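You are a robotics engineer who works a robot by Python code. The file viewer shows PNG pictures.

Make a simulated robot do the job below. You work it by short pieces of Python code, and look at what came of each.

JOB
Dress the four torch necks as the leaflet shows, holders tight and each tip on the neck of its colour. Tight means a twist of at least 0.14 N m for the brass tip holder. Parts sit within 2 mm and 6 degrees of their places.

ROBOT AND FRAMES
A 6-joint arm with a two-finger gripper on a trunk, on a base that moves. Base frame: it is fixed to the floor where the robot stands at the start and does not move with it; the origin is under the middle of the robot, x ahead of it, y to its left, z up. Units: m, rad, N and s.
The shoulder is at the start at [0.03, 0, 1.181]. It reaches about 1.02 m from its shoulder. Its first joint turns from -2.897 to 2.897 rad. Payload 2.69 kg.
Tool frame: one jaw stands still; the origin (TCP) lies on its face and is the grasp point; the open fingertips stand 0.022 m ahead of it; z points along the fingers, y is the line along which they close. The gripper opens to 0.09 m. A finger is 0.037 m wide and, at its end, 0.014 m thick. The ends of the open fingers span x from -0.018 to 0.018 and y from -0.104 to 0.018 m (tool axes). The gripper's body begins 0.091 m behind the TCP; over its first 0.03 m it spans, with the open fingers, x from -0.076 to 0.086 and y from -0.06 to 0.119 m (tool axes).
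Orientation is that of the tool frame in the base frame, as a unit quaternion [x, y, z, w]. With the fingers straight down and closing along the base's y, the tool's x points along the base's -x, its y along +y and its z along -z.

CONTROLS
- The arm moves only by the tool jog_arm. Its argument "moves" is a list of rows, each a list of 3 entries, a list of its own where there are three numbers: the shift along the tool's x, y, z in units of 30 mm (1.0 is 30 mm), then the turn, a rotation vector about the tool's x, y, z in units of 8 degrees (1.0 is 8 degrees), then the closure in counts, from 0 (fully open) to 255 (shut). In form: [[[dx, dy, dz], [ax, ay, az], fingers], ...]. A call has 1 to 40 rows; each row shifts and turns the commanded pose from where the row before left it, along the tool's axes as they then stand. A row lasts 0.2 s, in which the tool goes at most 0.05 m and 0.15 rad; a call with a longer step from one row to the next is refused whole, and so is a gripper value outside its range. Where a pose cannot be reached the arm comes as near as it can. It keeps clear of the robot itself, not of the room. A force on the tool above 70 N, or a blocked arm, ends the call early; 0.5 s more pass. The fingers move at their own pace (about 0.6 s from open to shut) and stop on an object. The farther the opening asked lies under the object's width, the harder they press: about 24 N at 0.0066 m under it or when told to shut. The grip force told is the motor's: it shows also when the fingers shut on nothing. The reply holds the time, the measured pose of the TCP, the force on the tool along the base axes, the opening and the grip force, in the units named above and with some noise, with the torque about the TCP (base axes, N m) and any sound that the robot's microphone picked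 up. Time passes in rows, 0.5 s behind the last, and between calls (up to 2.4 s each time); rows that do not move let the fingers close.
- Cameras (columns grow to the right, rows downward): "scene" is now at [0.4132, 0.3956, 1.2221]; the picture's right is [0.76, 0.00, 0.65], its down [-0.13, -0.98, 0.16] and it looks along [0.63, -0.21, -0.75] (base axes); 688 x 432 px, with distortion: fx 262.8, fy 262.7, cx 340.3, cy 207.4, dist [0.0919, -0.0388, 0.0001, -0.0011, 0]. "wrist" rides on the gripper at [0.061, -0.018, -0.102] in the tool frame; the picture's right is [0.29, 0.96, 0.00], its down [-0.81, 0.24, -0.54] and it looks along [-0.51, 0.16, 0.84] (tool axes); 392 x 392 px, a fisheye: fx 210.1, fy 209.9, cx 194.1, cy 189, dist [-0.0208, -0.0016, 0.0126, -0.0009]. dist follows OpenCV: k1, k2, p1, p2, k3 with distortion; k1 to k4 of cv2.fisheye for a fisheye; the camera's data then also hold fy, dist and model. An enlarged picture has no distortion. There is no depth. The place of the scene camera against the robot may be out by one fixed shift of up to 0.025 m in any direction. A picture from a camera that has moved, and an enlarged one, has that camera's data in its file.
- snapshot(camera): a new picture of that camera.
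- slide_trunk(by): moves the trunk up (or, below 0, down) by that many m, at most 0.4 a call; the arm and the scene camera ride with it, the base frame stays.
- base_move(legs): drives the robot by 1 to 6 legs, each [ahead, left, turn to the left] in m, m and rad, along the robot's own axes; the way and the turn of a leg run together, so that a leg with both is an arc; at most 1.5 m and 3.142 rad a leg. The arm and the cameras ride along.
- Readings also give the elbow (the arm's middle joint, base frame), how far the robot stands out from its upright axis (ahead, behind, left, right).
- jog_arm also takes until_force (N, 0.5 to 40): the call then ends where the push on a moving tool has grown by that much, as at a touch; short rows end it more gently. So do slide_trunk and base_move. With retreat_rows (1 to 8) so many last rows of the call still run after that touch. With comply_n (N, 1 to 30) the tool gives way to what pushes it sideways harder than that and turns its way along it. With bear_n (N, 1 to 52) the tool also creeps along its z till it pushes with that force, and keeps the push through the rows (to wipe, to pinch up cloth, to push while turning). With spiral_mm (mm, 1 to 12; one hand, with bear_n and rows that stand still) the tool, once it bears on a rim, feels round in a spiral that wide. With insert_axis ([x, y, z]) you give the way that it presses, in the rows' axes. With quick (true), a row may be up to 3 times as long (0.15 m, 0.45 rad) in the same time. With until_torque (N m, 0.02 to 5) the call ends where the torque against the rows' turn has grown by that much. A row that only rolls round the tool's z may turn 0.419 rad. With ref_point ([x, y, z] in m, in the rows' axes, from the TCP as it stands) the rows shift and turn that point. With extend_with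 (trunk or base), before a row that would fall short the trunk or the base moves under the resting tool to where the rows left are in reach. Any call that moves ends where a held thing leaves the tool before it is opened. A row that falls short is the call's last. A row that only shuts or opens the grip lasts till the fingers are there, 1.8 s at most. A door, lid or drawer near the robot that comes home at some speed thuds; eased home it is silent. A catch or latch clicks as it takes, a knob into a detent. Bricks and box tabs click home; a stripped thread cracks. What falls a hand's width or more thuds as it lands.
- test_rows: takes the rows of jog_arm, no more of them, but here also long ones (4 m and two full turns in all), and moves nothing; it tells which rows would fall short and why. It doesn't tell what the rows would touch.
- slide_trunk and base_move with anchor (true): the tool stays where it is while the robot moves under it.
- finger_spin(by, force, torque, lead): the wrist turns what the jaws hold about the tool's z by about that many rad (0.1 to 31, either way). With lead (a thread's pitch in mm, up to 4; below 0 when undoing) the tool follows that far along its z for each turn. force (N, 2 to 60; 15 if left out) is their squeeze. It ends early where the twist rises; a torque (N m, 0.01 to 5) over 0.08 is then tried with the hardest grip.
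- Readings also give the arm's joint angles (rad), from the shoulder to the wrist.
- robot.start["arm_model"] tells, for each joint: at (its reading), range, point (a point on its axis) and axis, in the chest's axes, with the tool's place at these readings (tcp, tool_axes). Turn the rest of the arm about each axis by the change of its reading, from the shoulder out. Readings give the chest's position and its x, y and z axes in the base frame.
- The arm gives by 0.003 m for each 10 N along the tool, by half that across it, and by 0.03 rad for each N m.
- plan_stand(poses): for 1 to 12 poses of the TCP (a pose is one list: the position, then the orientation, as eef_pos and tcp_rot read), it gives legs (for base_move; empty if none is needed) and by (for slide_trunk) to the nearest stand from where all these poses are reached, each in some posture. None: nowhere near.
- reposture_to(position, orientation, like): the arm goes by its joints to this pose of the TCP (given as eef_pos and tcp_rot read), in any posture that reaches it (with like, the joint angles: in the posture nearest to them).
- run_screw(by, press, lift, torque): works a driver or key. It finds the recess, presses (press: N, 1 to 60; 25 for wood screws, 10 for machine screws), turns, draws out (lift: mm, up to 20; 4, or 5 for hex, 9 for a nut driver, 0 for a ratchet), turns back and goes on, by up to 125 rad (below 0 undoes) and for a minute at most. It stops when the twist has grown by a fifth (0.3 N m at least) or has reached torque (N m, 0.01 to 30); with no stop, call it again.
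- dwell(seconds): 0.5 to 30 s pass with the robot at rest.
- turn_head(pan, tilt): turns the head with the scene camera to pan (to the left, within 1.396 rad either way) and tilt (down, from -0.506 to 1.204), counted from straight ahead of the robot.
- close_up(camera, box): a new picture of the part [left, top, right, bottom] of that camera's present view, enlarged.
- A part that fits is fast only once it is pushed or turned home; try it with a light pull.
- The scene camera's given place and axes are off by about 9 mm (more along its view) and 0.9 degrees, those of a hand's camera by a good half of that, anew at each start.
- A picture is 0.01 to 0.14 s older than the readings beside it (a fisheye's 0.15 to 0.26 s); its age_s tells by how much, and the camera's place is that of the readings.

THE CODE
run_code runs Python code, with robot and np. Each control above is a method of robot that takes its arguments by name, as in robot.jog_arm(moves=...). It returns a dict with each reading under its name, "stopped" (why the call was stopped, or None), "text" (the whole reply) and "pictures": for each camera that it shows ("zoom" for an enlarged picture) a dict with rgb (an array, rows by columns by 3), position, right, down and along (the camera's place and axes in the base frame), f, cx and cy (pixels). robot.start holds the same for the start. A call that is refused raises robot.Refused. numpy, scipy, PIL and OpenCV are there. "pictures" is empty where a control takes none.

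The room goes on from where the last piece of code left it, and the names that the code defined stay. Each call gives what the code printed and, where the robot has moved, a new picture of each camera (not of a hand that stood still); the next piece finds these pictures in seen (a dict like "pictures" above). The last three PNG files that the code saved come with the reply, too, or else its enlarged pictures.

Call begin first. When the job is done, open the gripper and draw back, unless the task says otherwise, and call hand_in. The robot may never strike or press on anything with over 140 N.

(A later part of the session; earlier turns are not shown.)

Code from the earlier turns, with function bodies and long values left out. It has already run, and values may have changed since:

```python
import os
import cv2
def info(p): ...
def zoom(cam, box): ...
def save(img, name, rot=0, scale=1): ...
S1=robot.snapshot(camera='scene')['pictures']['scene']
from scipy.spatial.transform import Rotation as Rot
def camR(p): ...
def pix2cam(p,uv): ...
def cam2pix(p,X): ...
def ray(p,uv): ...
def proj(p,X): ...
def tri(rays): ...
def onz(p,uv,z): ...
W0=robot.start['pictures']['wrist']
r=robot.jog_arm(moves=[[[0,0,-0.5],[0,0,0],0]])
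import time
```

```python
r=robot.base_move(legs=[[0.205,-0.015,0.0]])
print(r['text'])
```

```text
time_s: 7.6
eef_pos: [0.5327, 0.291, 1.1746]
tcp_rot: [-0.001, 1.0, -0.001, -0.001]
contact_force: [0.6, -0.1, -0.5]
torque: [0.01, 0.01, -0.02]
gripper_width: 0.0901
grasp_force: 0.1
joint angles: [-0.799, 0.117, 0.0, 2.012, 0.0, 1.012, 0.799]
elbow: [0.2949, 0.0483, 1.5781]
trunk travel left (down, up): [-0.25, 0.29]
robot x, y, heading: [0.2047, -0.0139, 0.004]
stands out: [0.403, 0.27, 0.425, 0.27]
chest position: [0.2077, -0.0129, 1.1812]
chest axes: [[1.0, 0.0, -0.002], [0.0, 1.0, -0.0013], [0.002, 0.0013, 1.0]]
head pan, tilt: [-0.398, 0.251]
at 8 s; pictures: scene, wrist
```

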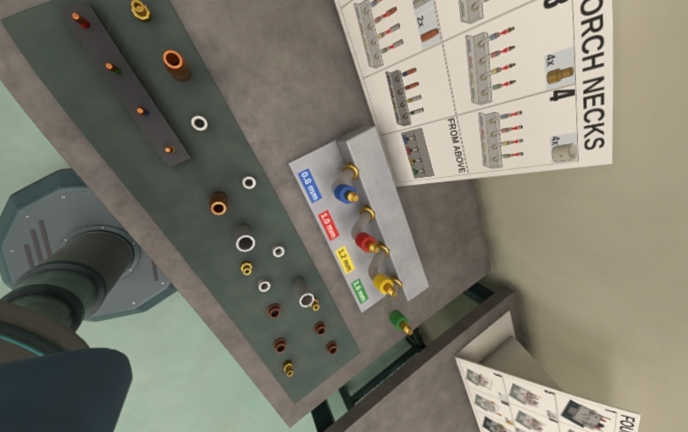

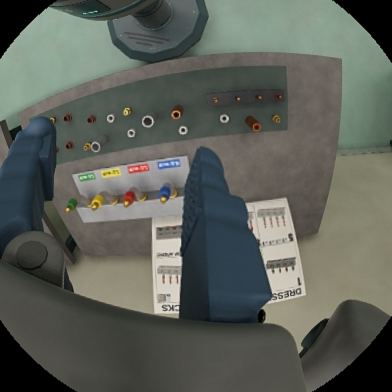

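```python
for i in range(6):
    r=robot.dwell(seconds=0.5)
    p=robot.snapshot(camera='wrist')
    print(r['time_s'],r['eef_pos'],r['tcp_rot'],r['contact_force'],r['torque'],r['joint angles'],p['pictures']['wrist']['position'],p['pictures']['wrist']['right'])
print(r['text']); print(p['text'])
```

```text
8.1 [0.5327, 0.2906, 1.1742] [-0.001, 1.0, -0.001, 0.0] [-0.2, -0.2, 0.1] [0.01, 0.01, 0.03] [-0.799, 0.117, 0.0, 2.014, 0.0, 1.012, 0.799] [0.4707 0.2732 1.2766] [-0.2885  0.9575 -0.0026]
8.6 [0.5329, 0.2907, 1.1739] [-0.001, 1.0, -0.001, 0.0] [-0.1, 0.1, -0.6] [0.0, -0.02, 0.01] [-0.799, 0.117, 0.0, 2.014, 0.0, 1.012, 0.799] [0.4709 0.2734 1.2763] [-0.2884  0.9575 -0.0026]
9.1 [0.5329, 0.2907, 1.1739] [-0.001, 1.0, -0.001, 0.0] [-0.2, 0.4, -0.7] [0.0, 0.01, 0.0] [-0.799, 0.117, 0.0, 2.014, 0.0, 1.012, 0.799] [0.4709 0.2733 1.2763] [-0.2884  0.9575 -0.0026]
9.7 [0.5329, 0.2907, 1.1739] [-0.001, 1.0, -0.001, 0.0] [0.0, 0.0, 0.0] [0.01, 0.03, -0.02] [-0.799, 0.117, 0.0, 2.014, 0.0, 1.012, 0.799] [0.4709 0.2733 1.2763] [-0.2885  0.9575 -0.0026]
10.2 [0.5329, 0.2907, 1.1739] [-0.001, 1.0, -0.001, 0.0] [0.0, 0.0, 0.8] [0.02, 0.0, 0.03] [-0.799, 0.117, 0.0, 2.014, 0.0, 1.012, 0.799] [0.4709 0.2733 1.2763] [-0.2885  0.9575 -0.0026]
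10.7 [0.5329, 0.2907, 1.1739] [-0.001, 1.0, -0.001, 0.0] [0.5, 0.0, 0.8] [-0.01, -0.01, 0.02] [-0.799, 0.117, 0.0, 2.014, 0.0, 1.012, 0.799] [0.4709 0.2733 1.2763] [-0.2885  0.9575 -0.0026]
time_s: 10.7
eef_pos: [0.5329, 0.2907, 1.1739]
tcp_rot: [-0.001, 1.0, -0.001, 0.0]
contact_force: [0.5, 0.0, 0.8]
mean force: [-0.06, -0.26, -0.1]
torque: [-0.01, -0.01, 0.02]
gripper_width: 0.0901
grasp_force: 0.1
joint angles: [-0.799, 0.117, 0.0, 2.014, 0.0, 1.012, 0.799]
elbow: [0.2949, 0.0483, 1.5781]
trunk travel left (down, up): [-0.25, 0.29]
robot x, y, heading: [0.2045, -0.014, 0.004]
stands out: [0.403, 0.27, 0.425, 0.27]
chest position: [0.2063, -0.0129, 1.1813]
chest axes: [[1.0, 0.0001, -0.0016], [-0.0001, 1.0, -0.0013], [0.0016, 0.0013, 1.0]]
head pan, tilt: [-0.398, 0.251]
taken
at 11 s; pictures: scene, wrist
```

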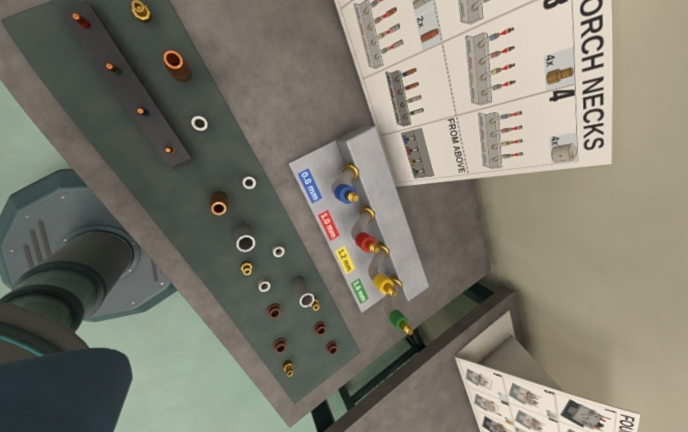

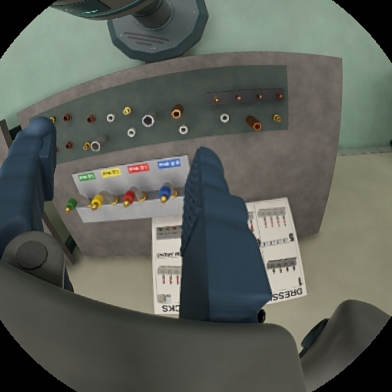

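```python
am=robot.start['arm_model']
Rch=np.array(robot.start['chest axes']).T
Rt0=Rch@np.array(am['tool_axes']).T
U,_,Vt=np.linalg.svd(Rt0); Rt0=U@Vt
Rq=Rot.from_quat(robot.start['tcp_rot']).as_matrix()
print(Rt0,Rq)
RC_nom=Rt0.T@camR(W0); tC_nom=Rt0.T@(W0['position']-np.array(robot.start['eef_pos']))
print(RC_nom,tC_nom)
G={'grip':0,'last':None}
def rd(r):
    G['last']=r; return np.array(r['eef_pos']), Rot.from_quat(r['tcp_rot']).as_matrix()
ims=[]
for g in [100,160,200,230,255]:
    r=robot.jog_arm(moves=[[[0,0,0],[0,0,0],g]])
    print(g,r['gripper_width'],r['grasp_force'],r['eef_pos'],r['time_s'])
    if g in(160,200,255):
        z=zoom('wrist',[110,110,260,260]); ims.append(z['rgb'])
G['grip']=255
save(np.hstack(ims),'a.png',0,1.2)
```

```text
[[-1.     -0.0001  0.0008]
 [-0.0001  1.      0.0002]
 [-0.0008  0.0002 -1.    ]] [[-1.    -0.002  0.   ]
 [-0.002  1.    -0.002]
 [ 0.    -0.002 -1.   ]]
[[ 0.2883 -0.809  -0.5123]
 [ 0.9575  0.2445  0.1527]
 [ 0.0018 -0.5346  0.8451]] [ 0.061  -0.019  -0.1028]
100 0.0546 0.1 [0.5325, 0.2916, 1.1745] 11.4
160 0.034 0.1 [0.5325, 0.2921, 1.1748] 12.2
200 0.019 0.0 [0.5335, 0.2893, 1.1746] 13.0
230 0.0078 0.1 [0.5323, 0.29, 1.1738] 13.6
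255 0.0 18.1 [0.5326, 0.2901, 1.1743] 14.4
at 14 s; pictures: scene, wrist, a.png
```

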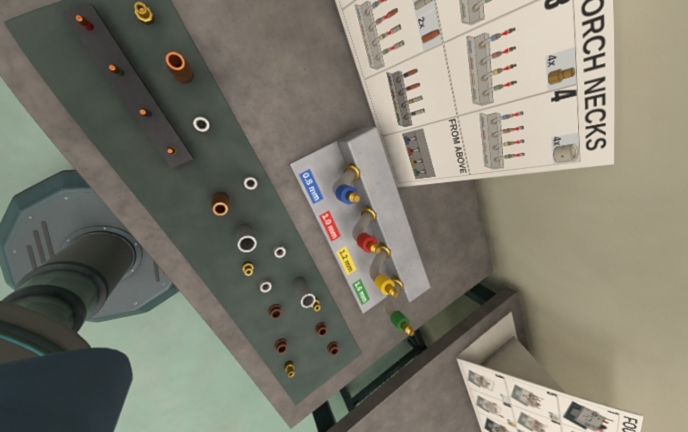

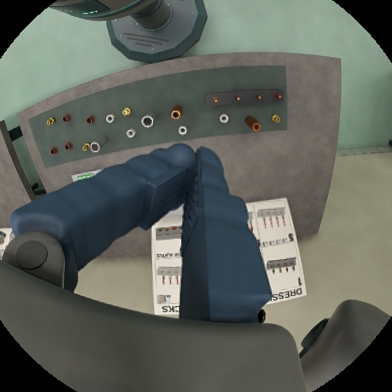

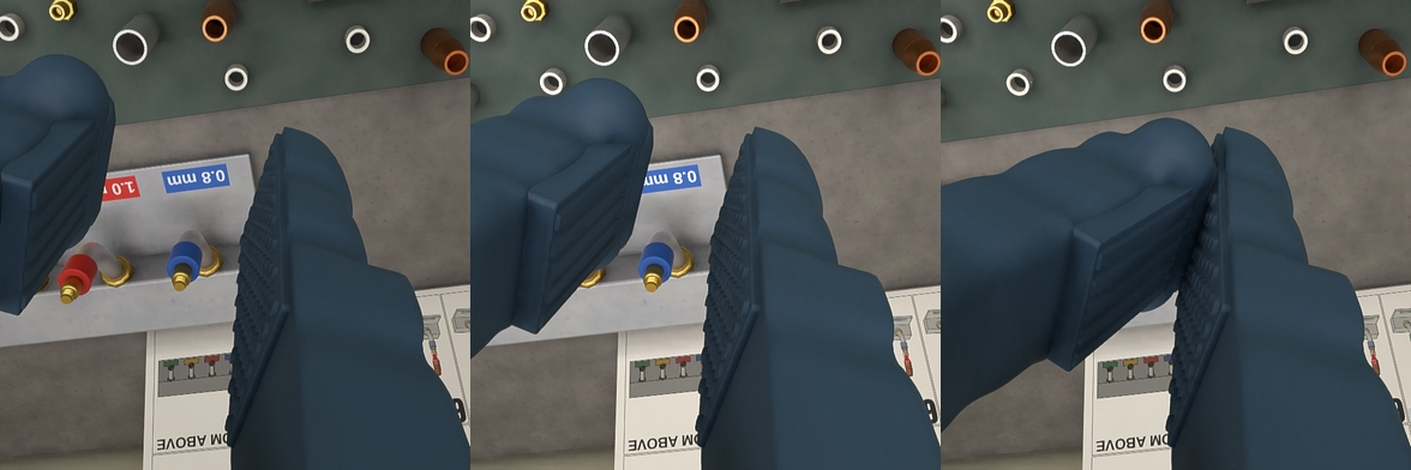

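```python
r=robot.jog_arm(moves=[[[0,0,0],[0,0,0],200]]); G['grip']=200
r=robot.turn_head(pan=-0.5, tilt=0.55)
print(r['stopped'],r['head pan, tilt'],r['contact_force'])
p=robot.snapshot(camera='scene')['pictures']['scene']; print(info(p))
```

```text
None [-0.499, 0.552] [0.0, -0.5, -0.3]
{'position': [0.5911, 0.3357, 1.2306], 'right': [0.8774, 0.0002, 0.4797], 'down': [-0.2506, -0.8524, 0.4589], 'along': [0.409, -0.5229, -0.7479], 'f': 262.8, 'cx': 340.3, 'cy': 207.4, 'fy': 262.7, 'dist': [0.0919, -0.0388, 0.0001, -0.0011, 0.0], 'model': '', 'age_s': 0.054, 'rgb': ''}
at 16 s; pictures: scene, wrist
```

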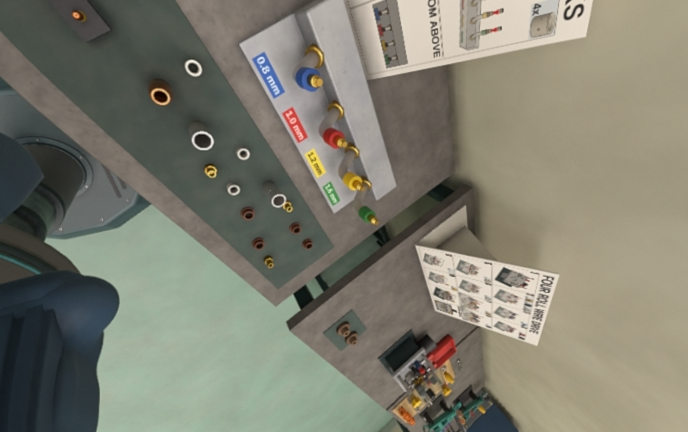

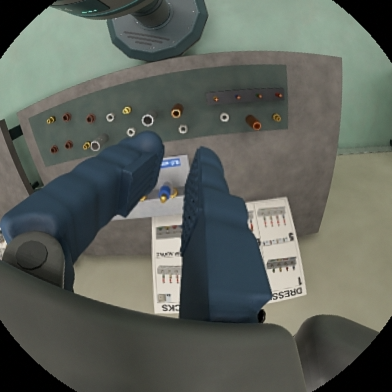

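```python
r=robot.turn_head(pan=-1.35, tilt=0.0)
print(r['stopped'],r['head pan, tilt'],r['stands out'])
for i in range(8):
    r=robot.jog_arm(moves=[[[0,0,0],[0,0,0],200]]*2)
    p1=r['eef_pos']
    r=robot.dwell(seconds=1.0)
    print(p1,r['eef_pos'],r['tcp_rot'],r['joint angles'])
for i in range(6):
    r=robot.jog_arm(moves=[[[0.5/30,0,0],[0,0,0],200]]+[[[0,0,0],[0,0,0],200]]*2)
    p1=r['eef_pos']
    r=robot.dwell(seconds=1.0)
    print('x',p1,r['eef_pos'],r['tcp_rot'],r['joint angles'])
```

```text
None [-1.347, 0.002] [0.419, 0.27, 0.445, 0.27]
[0.5327, 0.2903, 1.174] [0.5327, 0.2903, 1.1739] [0.0, 1.0, 0.0, 0.0] [-0.799, 0.115, 0.0, 2.016, 0.0, 1.007, 0.799]
[0.5327, 0.2903, 1.174] [0.5327, 0.2903, 1.174] [0.0, 1.0, 0.0, 0.0] [-0.799, 0.115, 0.0, 2.016, 0.0, 1.007, 0.799]
[0.5327, 0.2903, 1.174] [0.5327, 0.2903, 1.1739] [0.0, 1.0, 0.0, 0.0] [-0.799, 0.115, 0.0, 2.016, 0.0, 1.007, 0.799]
[0.5327, 0.2903, 1.174] [0.5327, 0.2903, 1.174] [0.0, 1.0, 0.0, 0.0] [-0.799, 0.115, 0.0, 2.016, 0.0, 1.007, 0.799]
[0.5327, 0.2903, 1.174] [0.5327, 0.2903, 1.174] [0.0, 1.0, 0.0, 0.0] [-0.799, 0.115, 0.0, 2.016, 0.0, 1.007, 0.799]
[0.5327, 0.2903, 1.174] [0.5327, 0.2903, 1.174] [0.0, 1.0, 0.0, 0.0] [-0.799, 0.115, 0.0, 2.016, 0.0, 1.007, 0.799]
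[0.5327, 0.2903, 1.174] [0.5327, 0.2903, 1.174] [0.0, 1.0, 0.0, 0.0] [-0.799, 0.115, 0.0, 2.016, 0.0, 1.007, 0.799]
[0.5327, 0.2903, 1.174] [0.5327, 0.2903, 1.174] [0.0, 1.0, 0.0, 0.0] [-0.799, 0.115, 0.0, 2.016, 0.0, 1.007, 0.799]
x [0.5327, 0.2903, 1.174] [0.5327, 0.2903, 1.1739] [0.0, 1.0, 0.0, 0.0] [-0.799, 0.115, 0.0, 2.016, 0.0, 1.007, 0.799]
x [0.5312, 0.2927, 1.175] [0.5311, 0.2908, 1.1759] [0.0, 1.0, 0.0, 0.0] [-0.801, 0.112, 0.0, 2.019, 0.0, 1.007, 0.801]
x [0.5312, 0.291, 1.1759] [0.5312, 0.291, 1.1759] [0.0, 1.0, 0.0, 0.0] [-0.801, 0.112, 0.0, 2.019, 0.0, 1.007, 0.801]
x [0.5312, 0.291, 1.1759] [0.5312, 0.291, 1.1759] [0.0, 1.0, 0.0, 0.0] [-0.801, 0.112, 0.0, 2.019, 0.0, 1.007, 0.801]
x [0.5286, 0.2903, 1.1747] [0.5286, 0.2903, 1.1747] [0.0, 1.0, 0.0, 0.0] [-0.803, 0.11, 0.0, 2.021, 0.0, 1.007, 0.803]
x [0.5292, 0.2911, 1.1748] [0.5293, 0.2911, 1.1749] [0.0, 1.0, 0.0, 0.0] [-0.805, 0.11, 0.0, 2.023, 0.0, 1.005, 0.805]
at 40 s; pictures: scene, wrist
```

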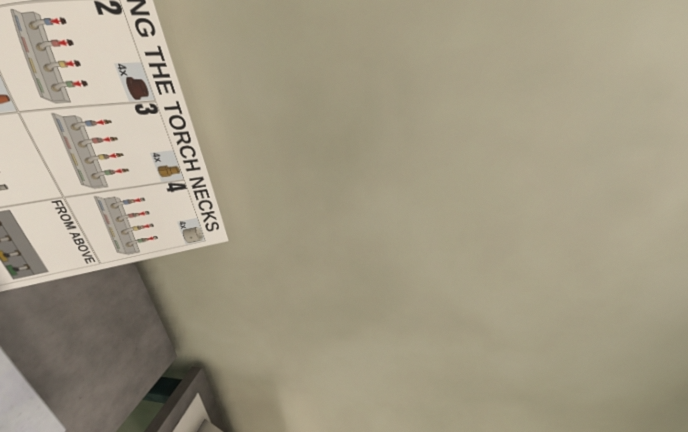

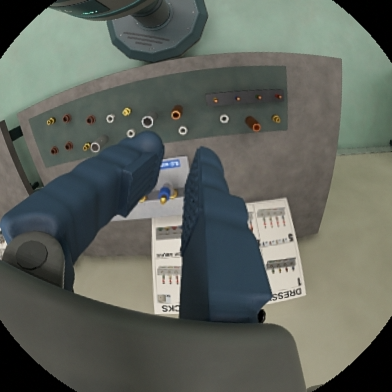

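```python
Pk=seen['scene']
print('leaflet corner',tri([ray(Pk,(228,241)),ray(robot.start['pictures']['scene'],(512,179))]))
YAW=0.422
def Rdown(yaw): return Rot.from_euler('z',yaw).as_matrix()@np.diag([-1.,1,-1])
EU=np.array([np.cos(YAW),np.sin(YAW),0]); EV=np.array([-np.sin(YAW),np.cos(YAW),0]); EZ=np.array([0,0,1.])
def uvz(u,v,z): return u*EU+v*EV+z*EZ
def touvz(p): p=np.array(p); return np.array([p@EU,p@EV,p[2]])
G['P']=np.array([0.5297,0.2906,1.1745]); G['R']=Rdown(0.0)
D8=np.deg2rad(8)
def rows_to(P0,R0,P1,R1,grip,step=0.03,astep=0.12,ease=False):
    rv=Rot.from_matrix(R0.T@R1).as_rotvec()
    n=max(1,int(np.ceil(max(np.linalg.norm(P1-P0)/step,np.linalg.norm(rv)/astep)-1e-9)))
    s=np.linspace(0,1,n+1)
    if ease and n>1:
        n2=n+2; w=np.ones(n2); w[0]=w[-1]=0.4; s=np.r_[0,np.cumsum(w)]/w.sum(); n=n2
    rows=[];Rc=R0.copy()
    for i in range(n):
        ds=s[i+1]-s[i]
        rows.append([(Rc.T@(P1-P0)*ds/0.03).tolist(),(rv*ds/D8).tolist(),int(grip)])
        Rc=Rc@Rot.from_rotvec(rv*ds).as_matrix()
    return rows
LOG=[]
def move(P=None,R=None,grip=None,step=0.03,astep=0.12,still=1,**kw):
    P=G['P'].copy() if P is None else np.array(P,float); R=G['R'] if R is None else R
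    if grip is not None: G['grip']=int(grip)
    rows=rows_to(G['P'],G['R'],P,R,G['grip'],step,astep,ease=not kw)+[[[0,0,0],[0,0,0],G['grip']]]*still
    while rows:
        r=robot.jog_arm(moves=rows[:40],**kw); rows=rows[40:]
        if r['stopped']: break
    G['last']=r
    if r['stopped']:
        print('STOPPED:',r['stopped']); G['P']=np.array(r['eef_pos']); G['R']=R
    else:
        G['P']=P;G['R']=R
        Rm=Rot.from_quat(r['tcp_rot']).as_matrix()
        LOG.append((P.copy(),R.copy(),np.array(r['eef_pos'])-P,Rot.from_matrix(Rm@R.T).as_rotvec()))
    return r
def err(): return (LOG[-1][2]*1000).round(1), LOG[-1][3].round(4)
r=move(uvz(0.58,0.0,1.05),Rdown(YAW),grip=100); print(err())
r=move(uvz(0.58,-0.12,0.92)); print(err()); print(r['text'])
```

```text
leaflet corner (array([1.057 , 0.3427, 1.0217]), [np.float64(0.005283201956709031), np.float64(0.005283201956708809)])
(array([-0.9,  1. , -0.2]), array([-0.0028,  0.0035, -0.0048]))
(array([-0.6,  0. ,  0.1]), array([-0.0008,  0.0039, -0.0048]))
time_s: 44.3
eef_pos: [0.5777, 0.1281, 0.9201]
tcp_rot: [-0.207, 0.978, 0.0, -0.002]
contact_force: [0.5, 0.7, 0.4]
torque: [0.02, -0.02, -0.02]
gripper_width: 0.0551
grasp_force: 0.0
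joint angles: [-0.394, 0.527, 0.0, 2.361, 0.002, 0.257, -0.024]
elbow: [0.4547, 0.0779, 1.5101]
joints allow a turn about the tool's z of: [2.967, -2.967]
trunk travel left (down, up): [-0.25, 0.29]
robot x, y, heading: [0.2045, -0.014, 0.004]
stands out: [0.432, 0.27, 0.304, 0.27]
chest position: [0.2085, -0.0138, 1.1809]
chest axes: [[1.0, 0.0002, -0.0025], [-0.0002, 1.0, -0.0009], [0.0025, 0.0009, 1.0]]
head pan, tilt: [-1.347, 0.002]
at 44 s; pictures: scene, wrist
```

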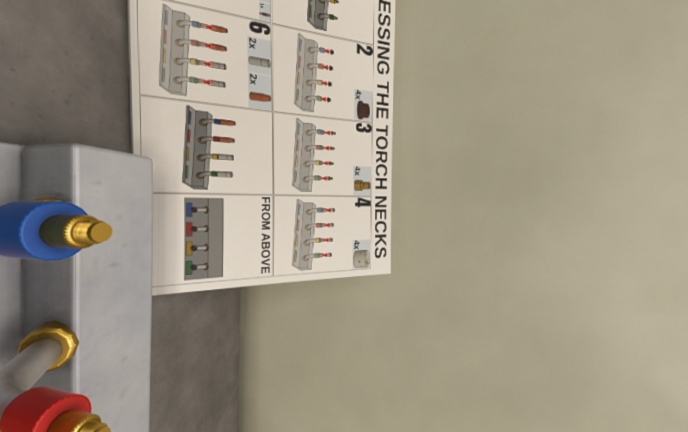

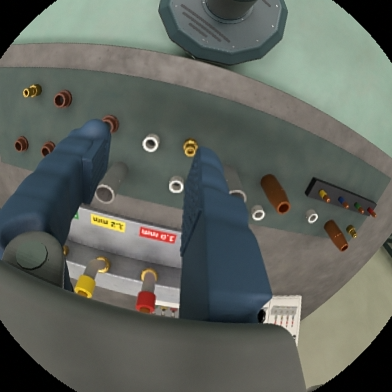

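```python
r=move(uvz(0.62,-0.12,1.02)); print(err())
r=robot.turn_head(pan=1.35, tilt=0.0); print(r['stopped'],r['head pan, tilt'],r['contact_force'])
r=robot.slide_trunk(by=-0.18, anchor=True); print(r['text'])
```

```text
(array([0.1, 0.3, 0.8]), array([-0.0028,  0.0035, -0.0048]))
None [1.349, 0.002] [0.3, -0.2, 0.3]
time_s: 52.1
eef_pos: [0.614, 0.1452, 1.0216]
tcp_rot: [-0.207, 0.978, 0.0, -0.002]
contact_force: [-0.5, -0.5, -0.3]
torque: [0.03, -0.01, -0.01]
gripper_width: 0.0551
grasp_force: 0.1
joint angles: [-0.4, 0.058, 0.0, 2.009, -0.002, 1.077, -0.017]
elbow: [0.2932, 0.0116, 1.4012]
trunk travel left (down, up): [-0.07, 0.47]
robot x, y, heading: [0.2045, -0.014, 0.004]
stands out: [0.468, 0.27, 0.272, 0.27]
chest position: [0.2073, -0.0145, 0.9997]
chest axes: [[1.0, 0.0001, -0.0018], [-0.0001, 1.0, -0.0006], [0.0018, 0.0006, 1.0]]
head pan, tilt: [1.349, 0.002]
at 52 s; pictures: scene, wrist
```

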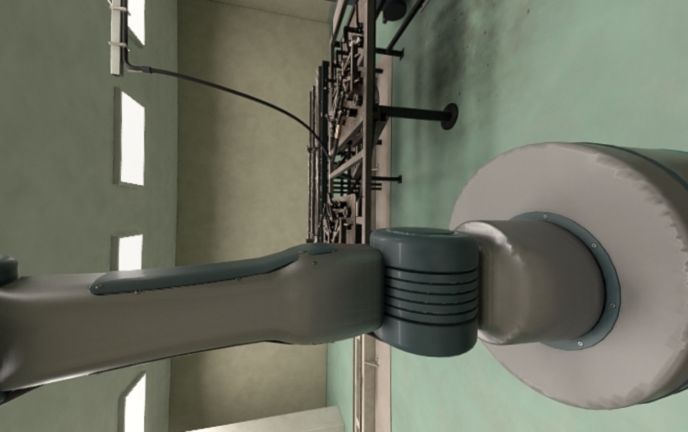

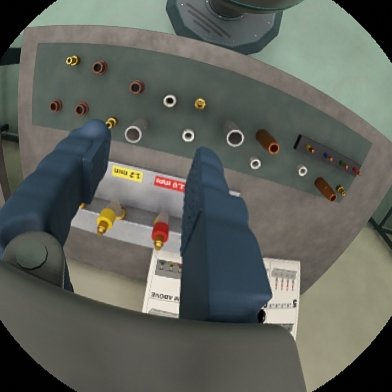

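```python
G['R']=Rot.from_rotvec([-0.002,0.0037,-0.0048]).as_matrix()@G['R']
G['P']=np.array([0.614,0.1452,1.0216])
r=move(uvz(0.61,-0.14,0.90),Rdown(YAW),grip=60); print(err())
def snap(cam='wrist'): return robot.snapshot(camera=cam)['pictures'][cam]
r=robot.dwell(seconds=1)
w=snap(); save(w['rgb'],'a.png',0,2.5)
print(r['eef_pos'],r['tcp_rot'],info(w))
```

```text
(array([ 0.1,  0.7, -1.2]), array([0.002 , 0.0004, 0.0054]))
[0.6139, 0.1229, 0.8989] [-0.212, 0.977, 0.001, 0.0] {'position': [0.5664, 0.0795, 1.0007], 'right': [-0.6585, 0.7525, -0.0014], 'down': [0.6342, 0.556, 0.5372], 'along': [0.4051, 0.3529, -0.8435], 'f': 210.1, 'cx': 194.1, 'cy': 189.0, 'fy': 209.9, 'dist': [-0.0208, -0.0016, 0.0126, -0.0009], 'model': '', 'age_s': 0.225, 'rgb': ''}
at 55 s; pictures: scene, wrist, a.png
```

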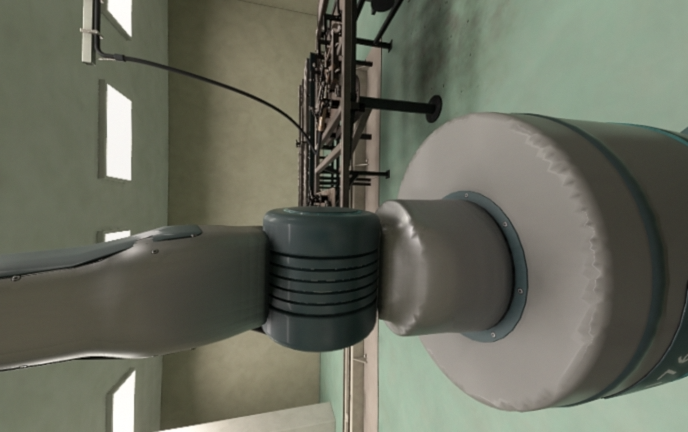

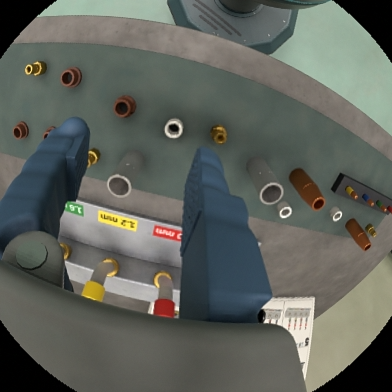

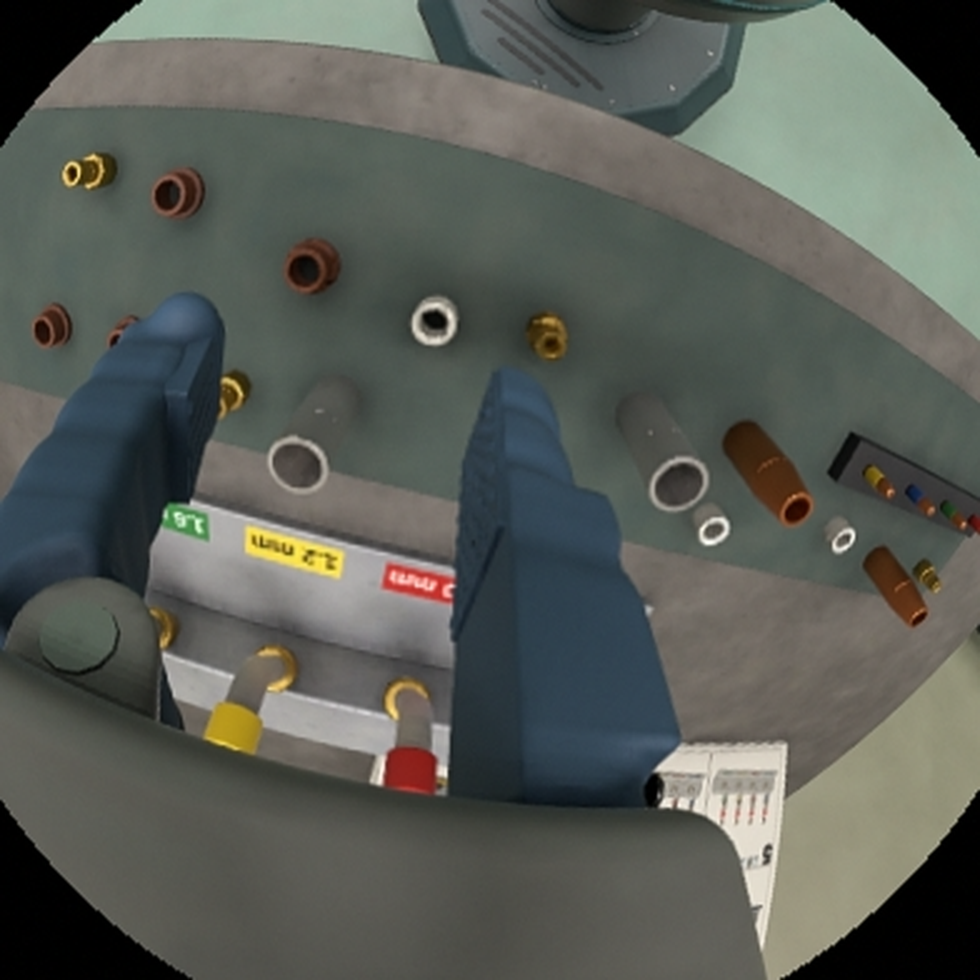

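```python
def blob(z):
    g=z['rgb'].astype(float).mean(2)
    m=(g>150).astype(np.uint8)
    cs,_=cv2.findContours(m,cv2.RETR_EXTERNAL,cv2.CHAIN_APPROX_NONE)
    c=max(cs,key=cv2.contourArea); M=cv2.moments(cv2.convexHull(c)); return np.array([M['m10'],M['m01']])/M['m00']
P0=G['P'].copy()
res=[]
for k in [0,1,2,3,4,5,6,5,4,3,2,1,0]:
    r=move(P0+EU*0.0005*k,still=2)
    r=robot.dwell(seconds=0.6)
    z=zoom('wrist',[142,96,206,160]); b=blob(z)
    z0=dict(z) if k==0 and not res else z0
    # displacement implied by image if only translation
    dd=-(onz(z0,b,0.765)-onz(z0,res[0][0] if res else b,0.765))
    res.append((b,))
    print(k*0.5,'img',(touvz(dd)*1000).round(2),'eef',(touvz(np.array(r['eef_pos'])-P0)*1000).round(1),'cam',(touvz(z['position']-z0['position'])*1000).round(1),'X',(touvz(onz(z,b,0.765))*1000).round(2),r['joint angles'])
save(z['rgb'],'a.png')
```

```text
0.0 img [ 0.  0. -0.] eef [ 0.4  0.7 -1.1] cam [0. 0. 0.] X [ 621.65 -162.6   765.  ] [-0.347, 0.206, 0.0, 2.204, 0.0, 0.731, -0.079]
0.5 img [ 1.12 -1.02 -0.  ] eef [ 1.4 -0.5 -1.9] cam [ 2.4 -0.2  1.7] X [ 622.86 -161.73  765.  ] [-0.346, 0.208, 0.0, 2.201, 0.0, 0.731, -0.08]
1.0 img [ 1.12 -1.02 -0.  ] eef [ 1.4 -0.5 -1.9] cam [ 2.4 -0.2  1.7] X [ 622.85 -161.73  765.  ] [-0.346, 0.208, 0.0, 2.201, 0.0, 0.731, -0.08]
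1.5 img [ 2.26 -0.9  -0.  ] eef [ 2.3 -0.5 -0.9] cam [ 3.1 -0.2  1.1] X [ 622.36 -161.7   765.  ] [-0.346, 0.209, 0.0, 2.197, 0.0, 0.731, -0.08]
2.0 img [ 2.23 -0.89 -0.  ] eef [ 2.3 -0.4 -0.9] cam [ 3.1 -0.2  1.1] X [ 622.37 -161.72  765.  ] [-0.346, 0.209, 0.0, 2.197, 0.0, 0.731, -0.08]
2.5 img [ 2.68 -0.77 -0.  ] eef [ 2.8 -0.4 -1.1] cam [ 3.6 -0.1  0.9] X [ 622.34 -161.73  765.  ] [-0.346, 0.211, 0.0, 2.197, 0.0, 0.731, -0.08]
3.0 img [ 2.67 -0.78 -0.  ] eef [ 2.8 -0.4 -1.1] cam [ 3.6 -0.1  0.9] X [ 622.36 -161.71  765.  ] [-0.346, 0.211, 0.0, 2.197, 0.0, 0.731, -0.08]
2.5 img [ 2.67 -0.78 -0.  ] eef [ 2.8 -0.4 -1.1] cam [ 3.6 -0.1  0.9] X [ 622.35 -161.71  765.  ] [-0.346, 0.211, 0.0, 2.197, 0.0, 0.731, -0.08]
2.0 img [ 2.67 -0.77 -0.  ] eef [ 2.8 -0.4 -1.1] cam [ 3.6 -0.1  0.9] X [ 622.35 -161.72  765.  ] [-0.346, 0.211, 0.0, 2.197, 0.0, 0.731, -0.08]
1.5 img [ 1.57 -0.64 -0.  ] eef [ 1.8 -0.3 -1.3] cam [2.6 0.  0.8] X [ 622.49 -161.75  765.  ] [-0.346, 0.209, 0.0, 2.199, 0.0, 0.73, -0.08]
1.0 img [ 1.69 -0.62 -0.  ] eef [ 2.1 -1.4 -1.1] cam [2.6 0.  0.8] X [ 622.37 -161.78  765.  ] [-0.346, 0.209, 0.0, 2.199, 0.0, 0.73, -0.08]
0.5 img [ 0.46 -0.53 -0.  ] eef [ 1.2 -0.9 -1.7] cam [ 1.6  0.1 -0.7] X [ 622.41 -161.94  765.  ] [-0.346, 0.208, 0.0, 2.203, 0.0, 0.73, -0.08]
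0.0 img [ 0.44 -0.52 -0.  ] eef [ 1.2 -0.9 -1.7] cam [ 1.6  0.1 -0.7] X [ 622.43 -161.94  765.  ] [-0.346, 0.208, 0.0, 2.203, 0.0, 0.73, -0.08]
at 72 s; pictures: scene, wrist, a.png
```

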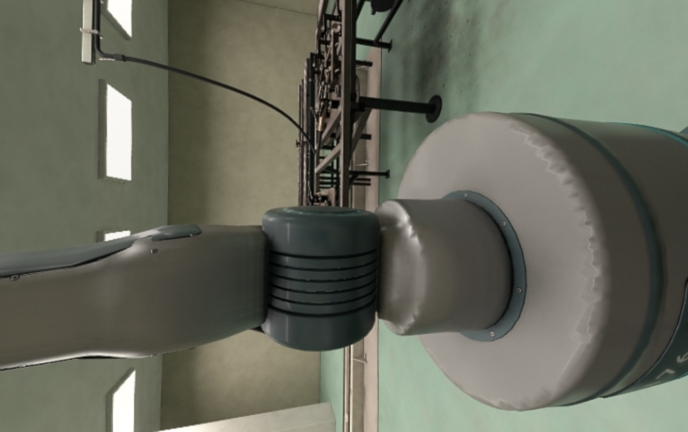

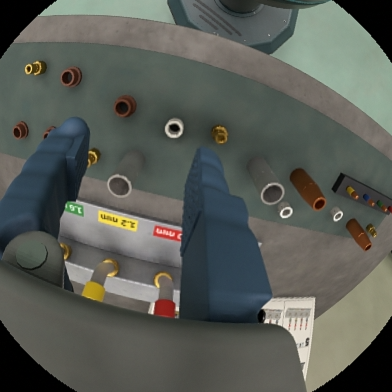

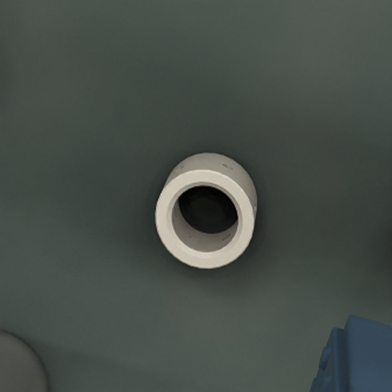

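```python
def view(P,R=None,grip=None):
    move(P,R,grip); r=robot.dwell(seconds=0.8); G['last']=r
    w=dict(snap()); w['cmdP']=G['P'].copy(); w['cmdR']=G['R'].copy(); w['eef']=np.array(r['eef_pos']); w['q']=np.array(r['tcp_rot']); w['j']=r['joint angles']
    return w
G['R']=Rot.from_rotvec([0,0,0.003]).as_matrix()@G['R']
VA=view(uvz(0.72,-0.25,1.02),Rdown(YAW),grip=0); print(err())
VB=view(uvz(0.72,0.12,1.05)); print(err())
save(VA['rgb'][20:330],'a.png',0,3); save(VB['rgb'][20:330],'b.png',0,3)
```

```text
(array([ 0.5, -0.6, -1.4]), array([0.0015, 0.0024, 0.0054]))
(array([-0.2,  2.4, -2.2]), array([-0.0039, -0.0008,  0.0054]))
at 79 s; pictures: scene, wrist, a.png, b.png
```

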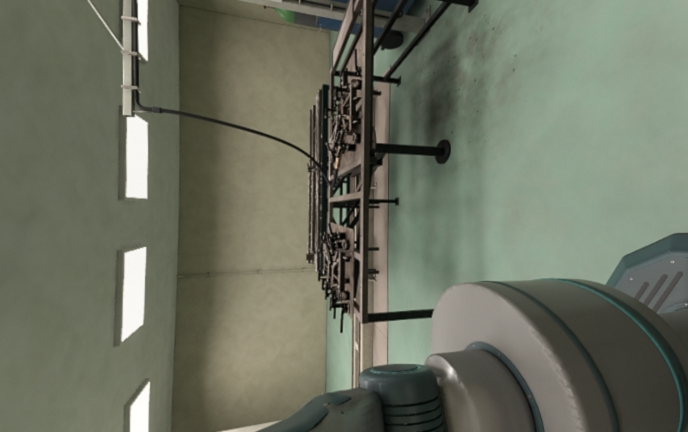

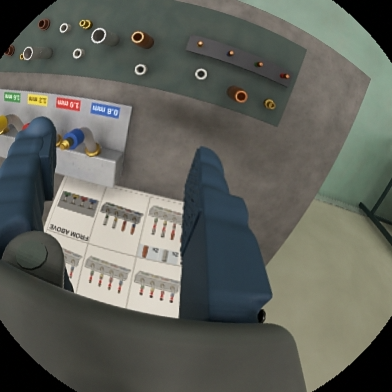

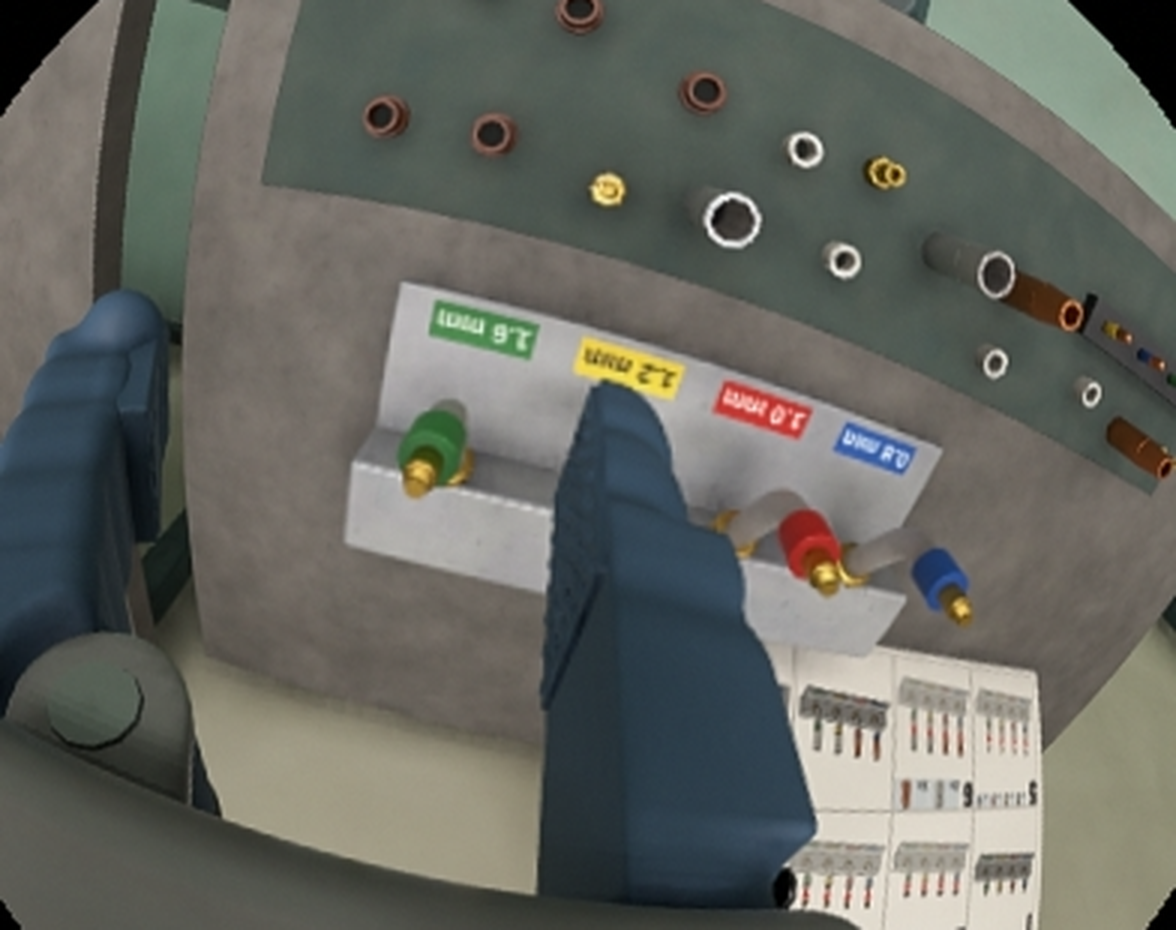

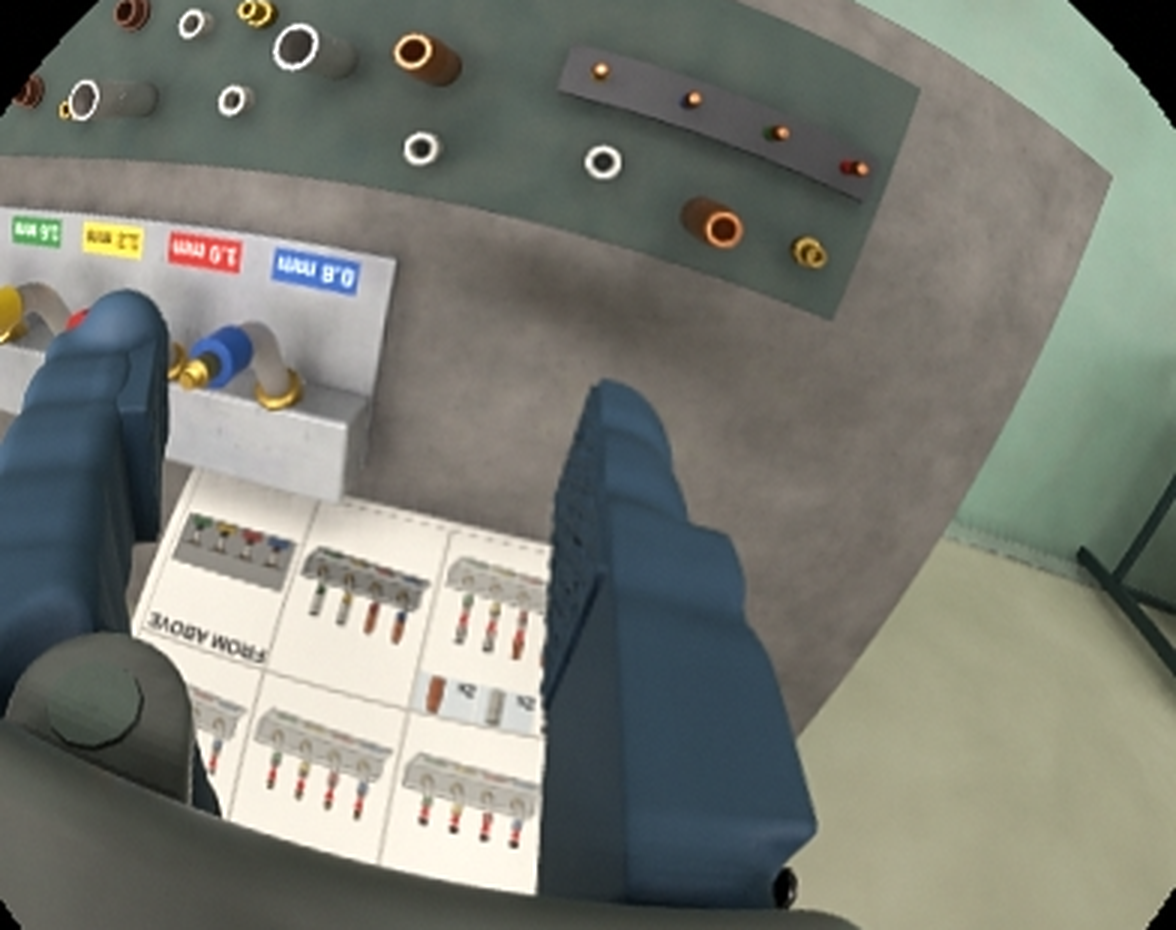

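```python
def px3(x,y): return ((x+.5)/3-.5,(y+.5)/3-.5+20)
pa={'ins1':(706,91),'ins2':(492,134),'ins3':(580,8),'ins4':(382,116),'dif4':(806,150),'holB':(893,174),'holC':(607,192),'grey2':(733,220),'dif3':(844,261),'grey1':(996,274),'cop2':(1072,315),'dif2':(996,363),'dif1':(1093,394),'cop1':(1165,466),'nG':(416,486),'nR':(826,583),'nB':(963,615),'tY':(1128,339),'tB':(1160,367)}
pb={'ins1':(128,13),'dif4':(192,24),'holB':(249,12),'grey1':(296,46),'grey2':(84,100),'dif3':(232,101),'cop2':(413,51),'dif2':(421,149),'dif1':(603,162),'cop1':(723,229),'holA':(814,256),'tY':(601,70),'tB':(695,99),'tG':(783,133),'tR':(862,169),'nB':(190,378)}
L={}
for n in pa:
    if n in pb:
        X,e=tri([ray(VA,px3(*pa[n])),ray(VB,px3(*pb[n]))]); L[n]=X; print(n,touvz(X),round(e[0]*1000,1))
```

```text
ins1 [ 0.606  -0.2213  0.7823] 0.1
dif4 [ 0.6152 -0.1614  0.7855] 0.5
holB [ 0.6073 -0.1141  0.7958] 0.2
grey2 [ 0.6664 -0.1981  0.8364] 0.6
dif3 [ 0.6644 -0.1174  0.7861] 0.5
grey1 [ 0.6313 -0.0556  0.8371] 0.6
cop2 [0.6264 0.0076 0.8385] 0.2
dif2 [0.6776 0.0126 0.7881] 0.2
dif1 [0.6595 0.1131 0.79  ] 0.1
cop1 [0.6718 0.1775 0.8381] 0.5
nB [ 0.7816 -0.0398  0.9255] 0.7
tY [0.6116 0.0965 0.811 ] 0.4
tB [0.6113 0.1467 0.8104] 0.9
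at 79 s; pictures: none, as the robot has not moved
```

```python
for n,z_ in [('ins2',0.7823),('ins3',0.7823),('ins4',0.7823),('holC',0.796),('nG',0.9255),('nR',0.9255)]: L[n]=onz(VA,px3(*pa[n]),z_)
for n,z_ in [('holA',0.799),('tG',0.811),('tR',0.811)]: L[n]=onz(VB,px3(*pb[n]),z_)
L['holD']=onz(w,(71/2.5,173/2.5),0.796)
L['nY']=(L['nG']+L['nR'])/2
for n in sorted(L): print(n,touvz(L[n]))
def zoomat(wv,X,half=32,cam='wrist'):
    c=proj(wv,X)[0]; W=wv['rgb'].shape[1];H=wv['rgb'].shape[0]
    x0=int(round(np.clip(c[0]-half,0,W-2*half))); y0=int(round(np.clip(c[1]-half,0,H-2*half)))
    return zoom(cam,[x0,y0,x0+2*half,y0+2*half])
VC=view(uvz(0.56,0.13,0.90),grip=0)
t0=time.time()
ims=[zoomat(VC,L[n]-[0,0,d],h)['rgb'] for n,d,h in [('tB',0.01,24),('holA',0.012,24),('dif1',0.006,24),('cop1',0.03,40)]]
print(time.time()-t0)
save(np.hstack(ims),'a.png')
```

```text
cop1 [0.6718 0.1775 0.8381]
cop2 [0.6264 0.0076 0.8385]
dif1 [0.6595 0.1131 0.79  ]
dif2 [0.6776 0.0126 0.7881]
dif3 [ 0.6644 -0.1174  0.7861]
dif4 [ 0.6152 -0.1614  0.7855]
grey1 [ 0.6313 -0.0556  0.8371]
grey2 [ 0.6664 -0.1981  0.8364]
holA [0.6686 0.2432 0.799 ]
holB [ 0.6073 -0.1141  0.7958]
holC [ 0.6756 -0.2529  0.796 ]
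holD [ 0.5741 -0.3506  0.796 ]
ins1 [ 0.606  -0.2213  0.7823]
ins2 [ 0.662  -0.3181  0.7823]
ins3 [ 0.5828 -0.2954  0.7823]
ins4 [ 0.664  -0.3785  0.7823]
nB [ 0.7816 -0.0398  0.9255]
nG [ 0.7867 -0.2949  0.9255]
nR [ 0.7835 -0.1252  0.9255]
nY [ 0.7851 -0.2101  0.9255]
tB [0.6113 0.1467 0.8104]
tG [0.61   0.1965 0.811 ]
tR [0.6093 0.246  0.811 ]
tY [0.6116 0.0965 0.811 ]
5.901593208312988
at 83 s; pictures: scene, wrist, a.png
```

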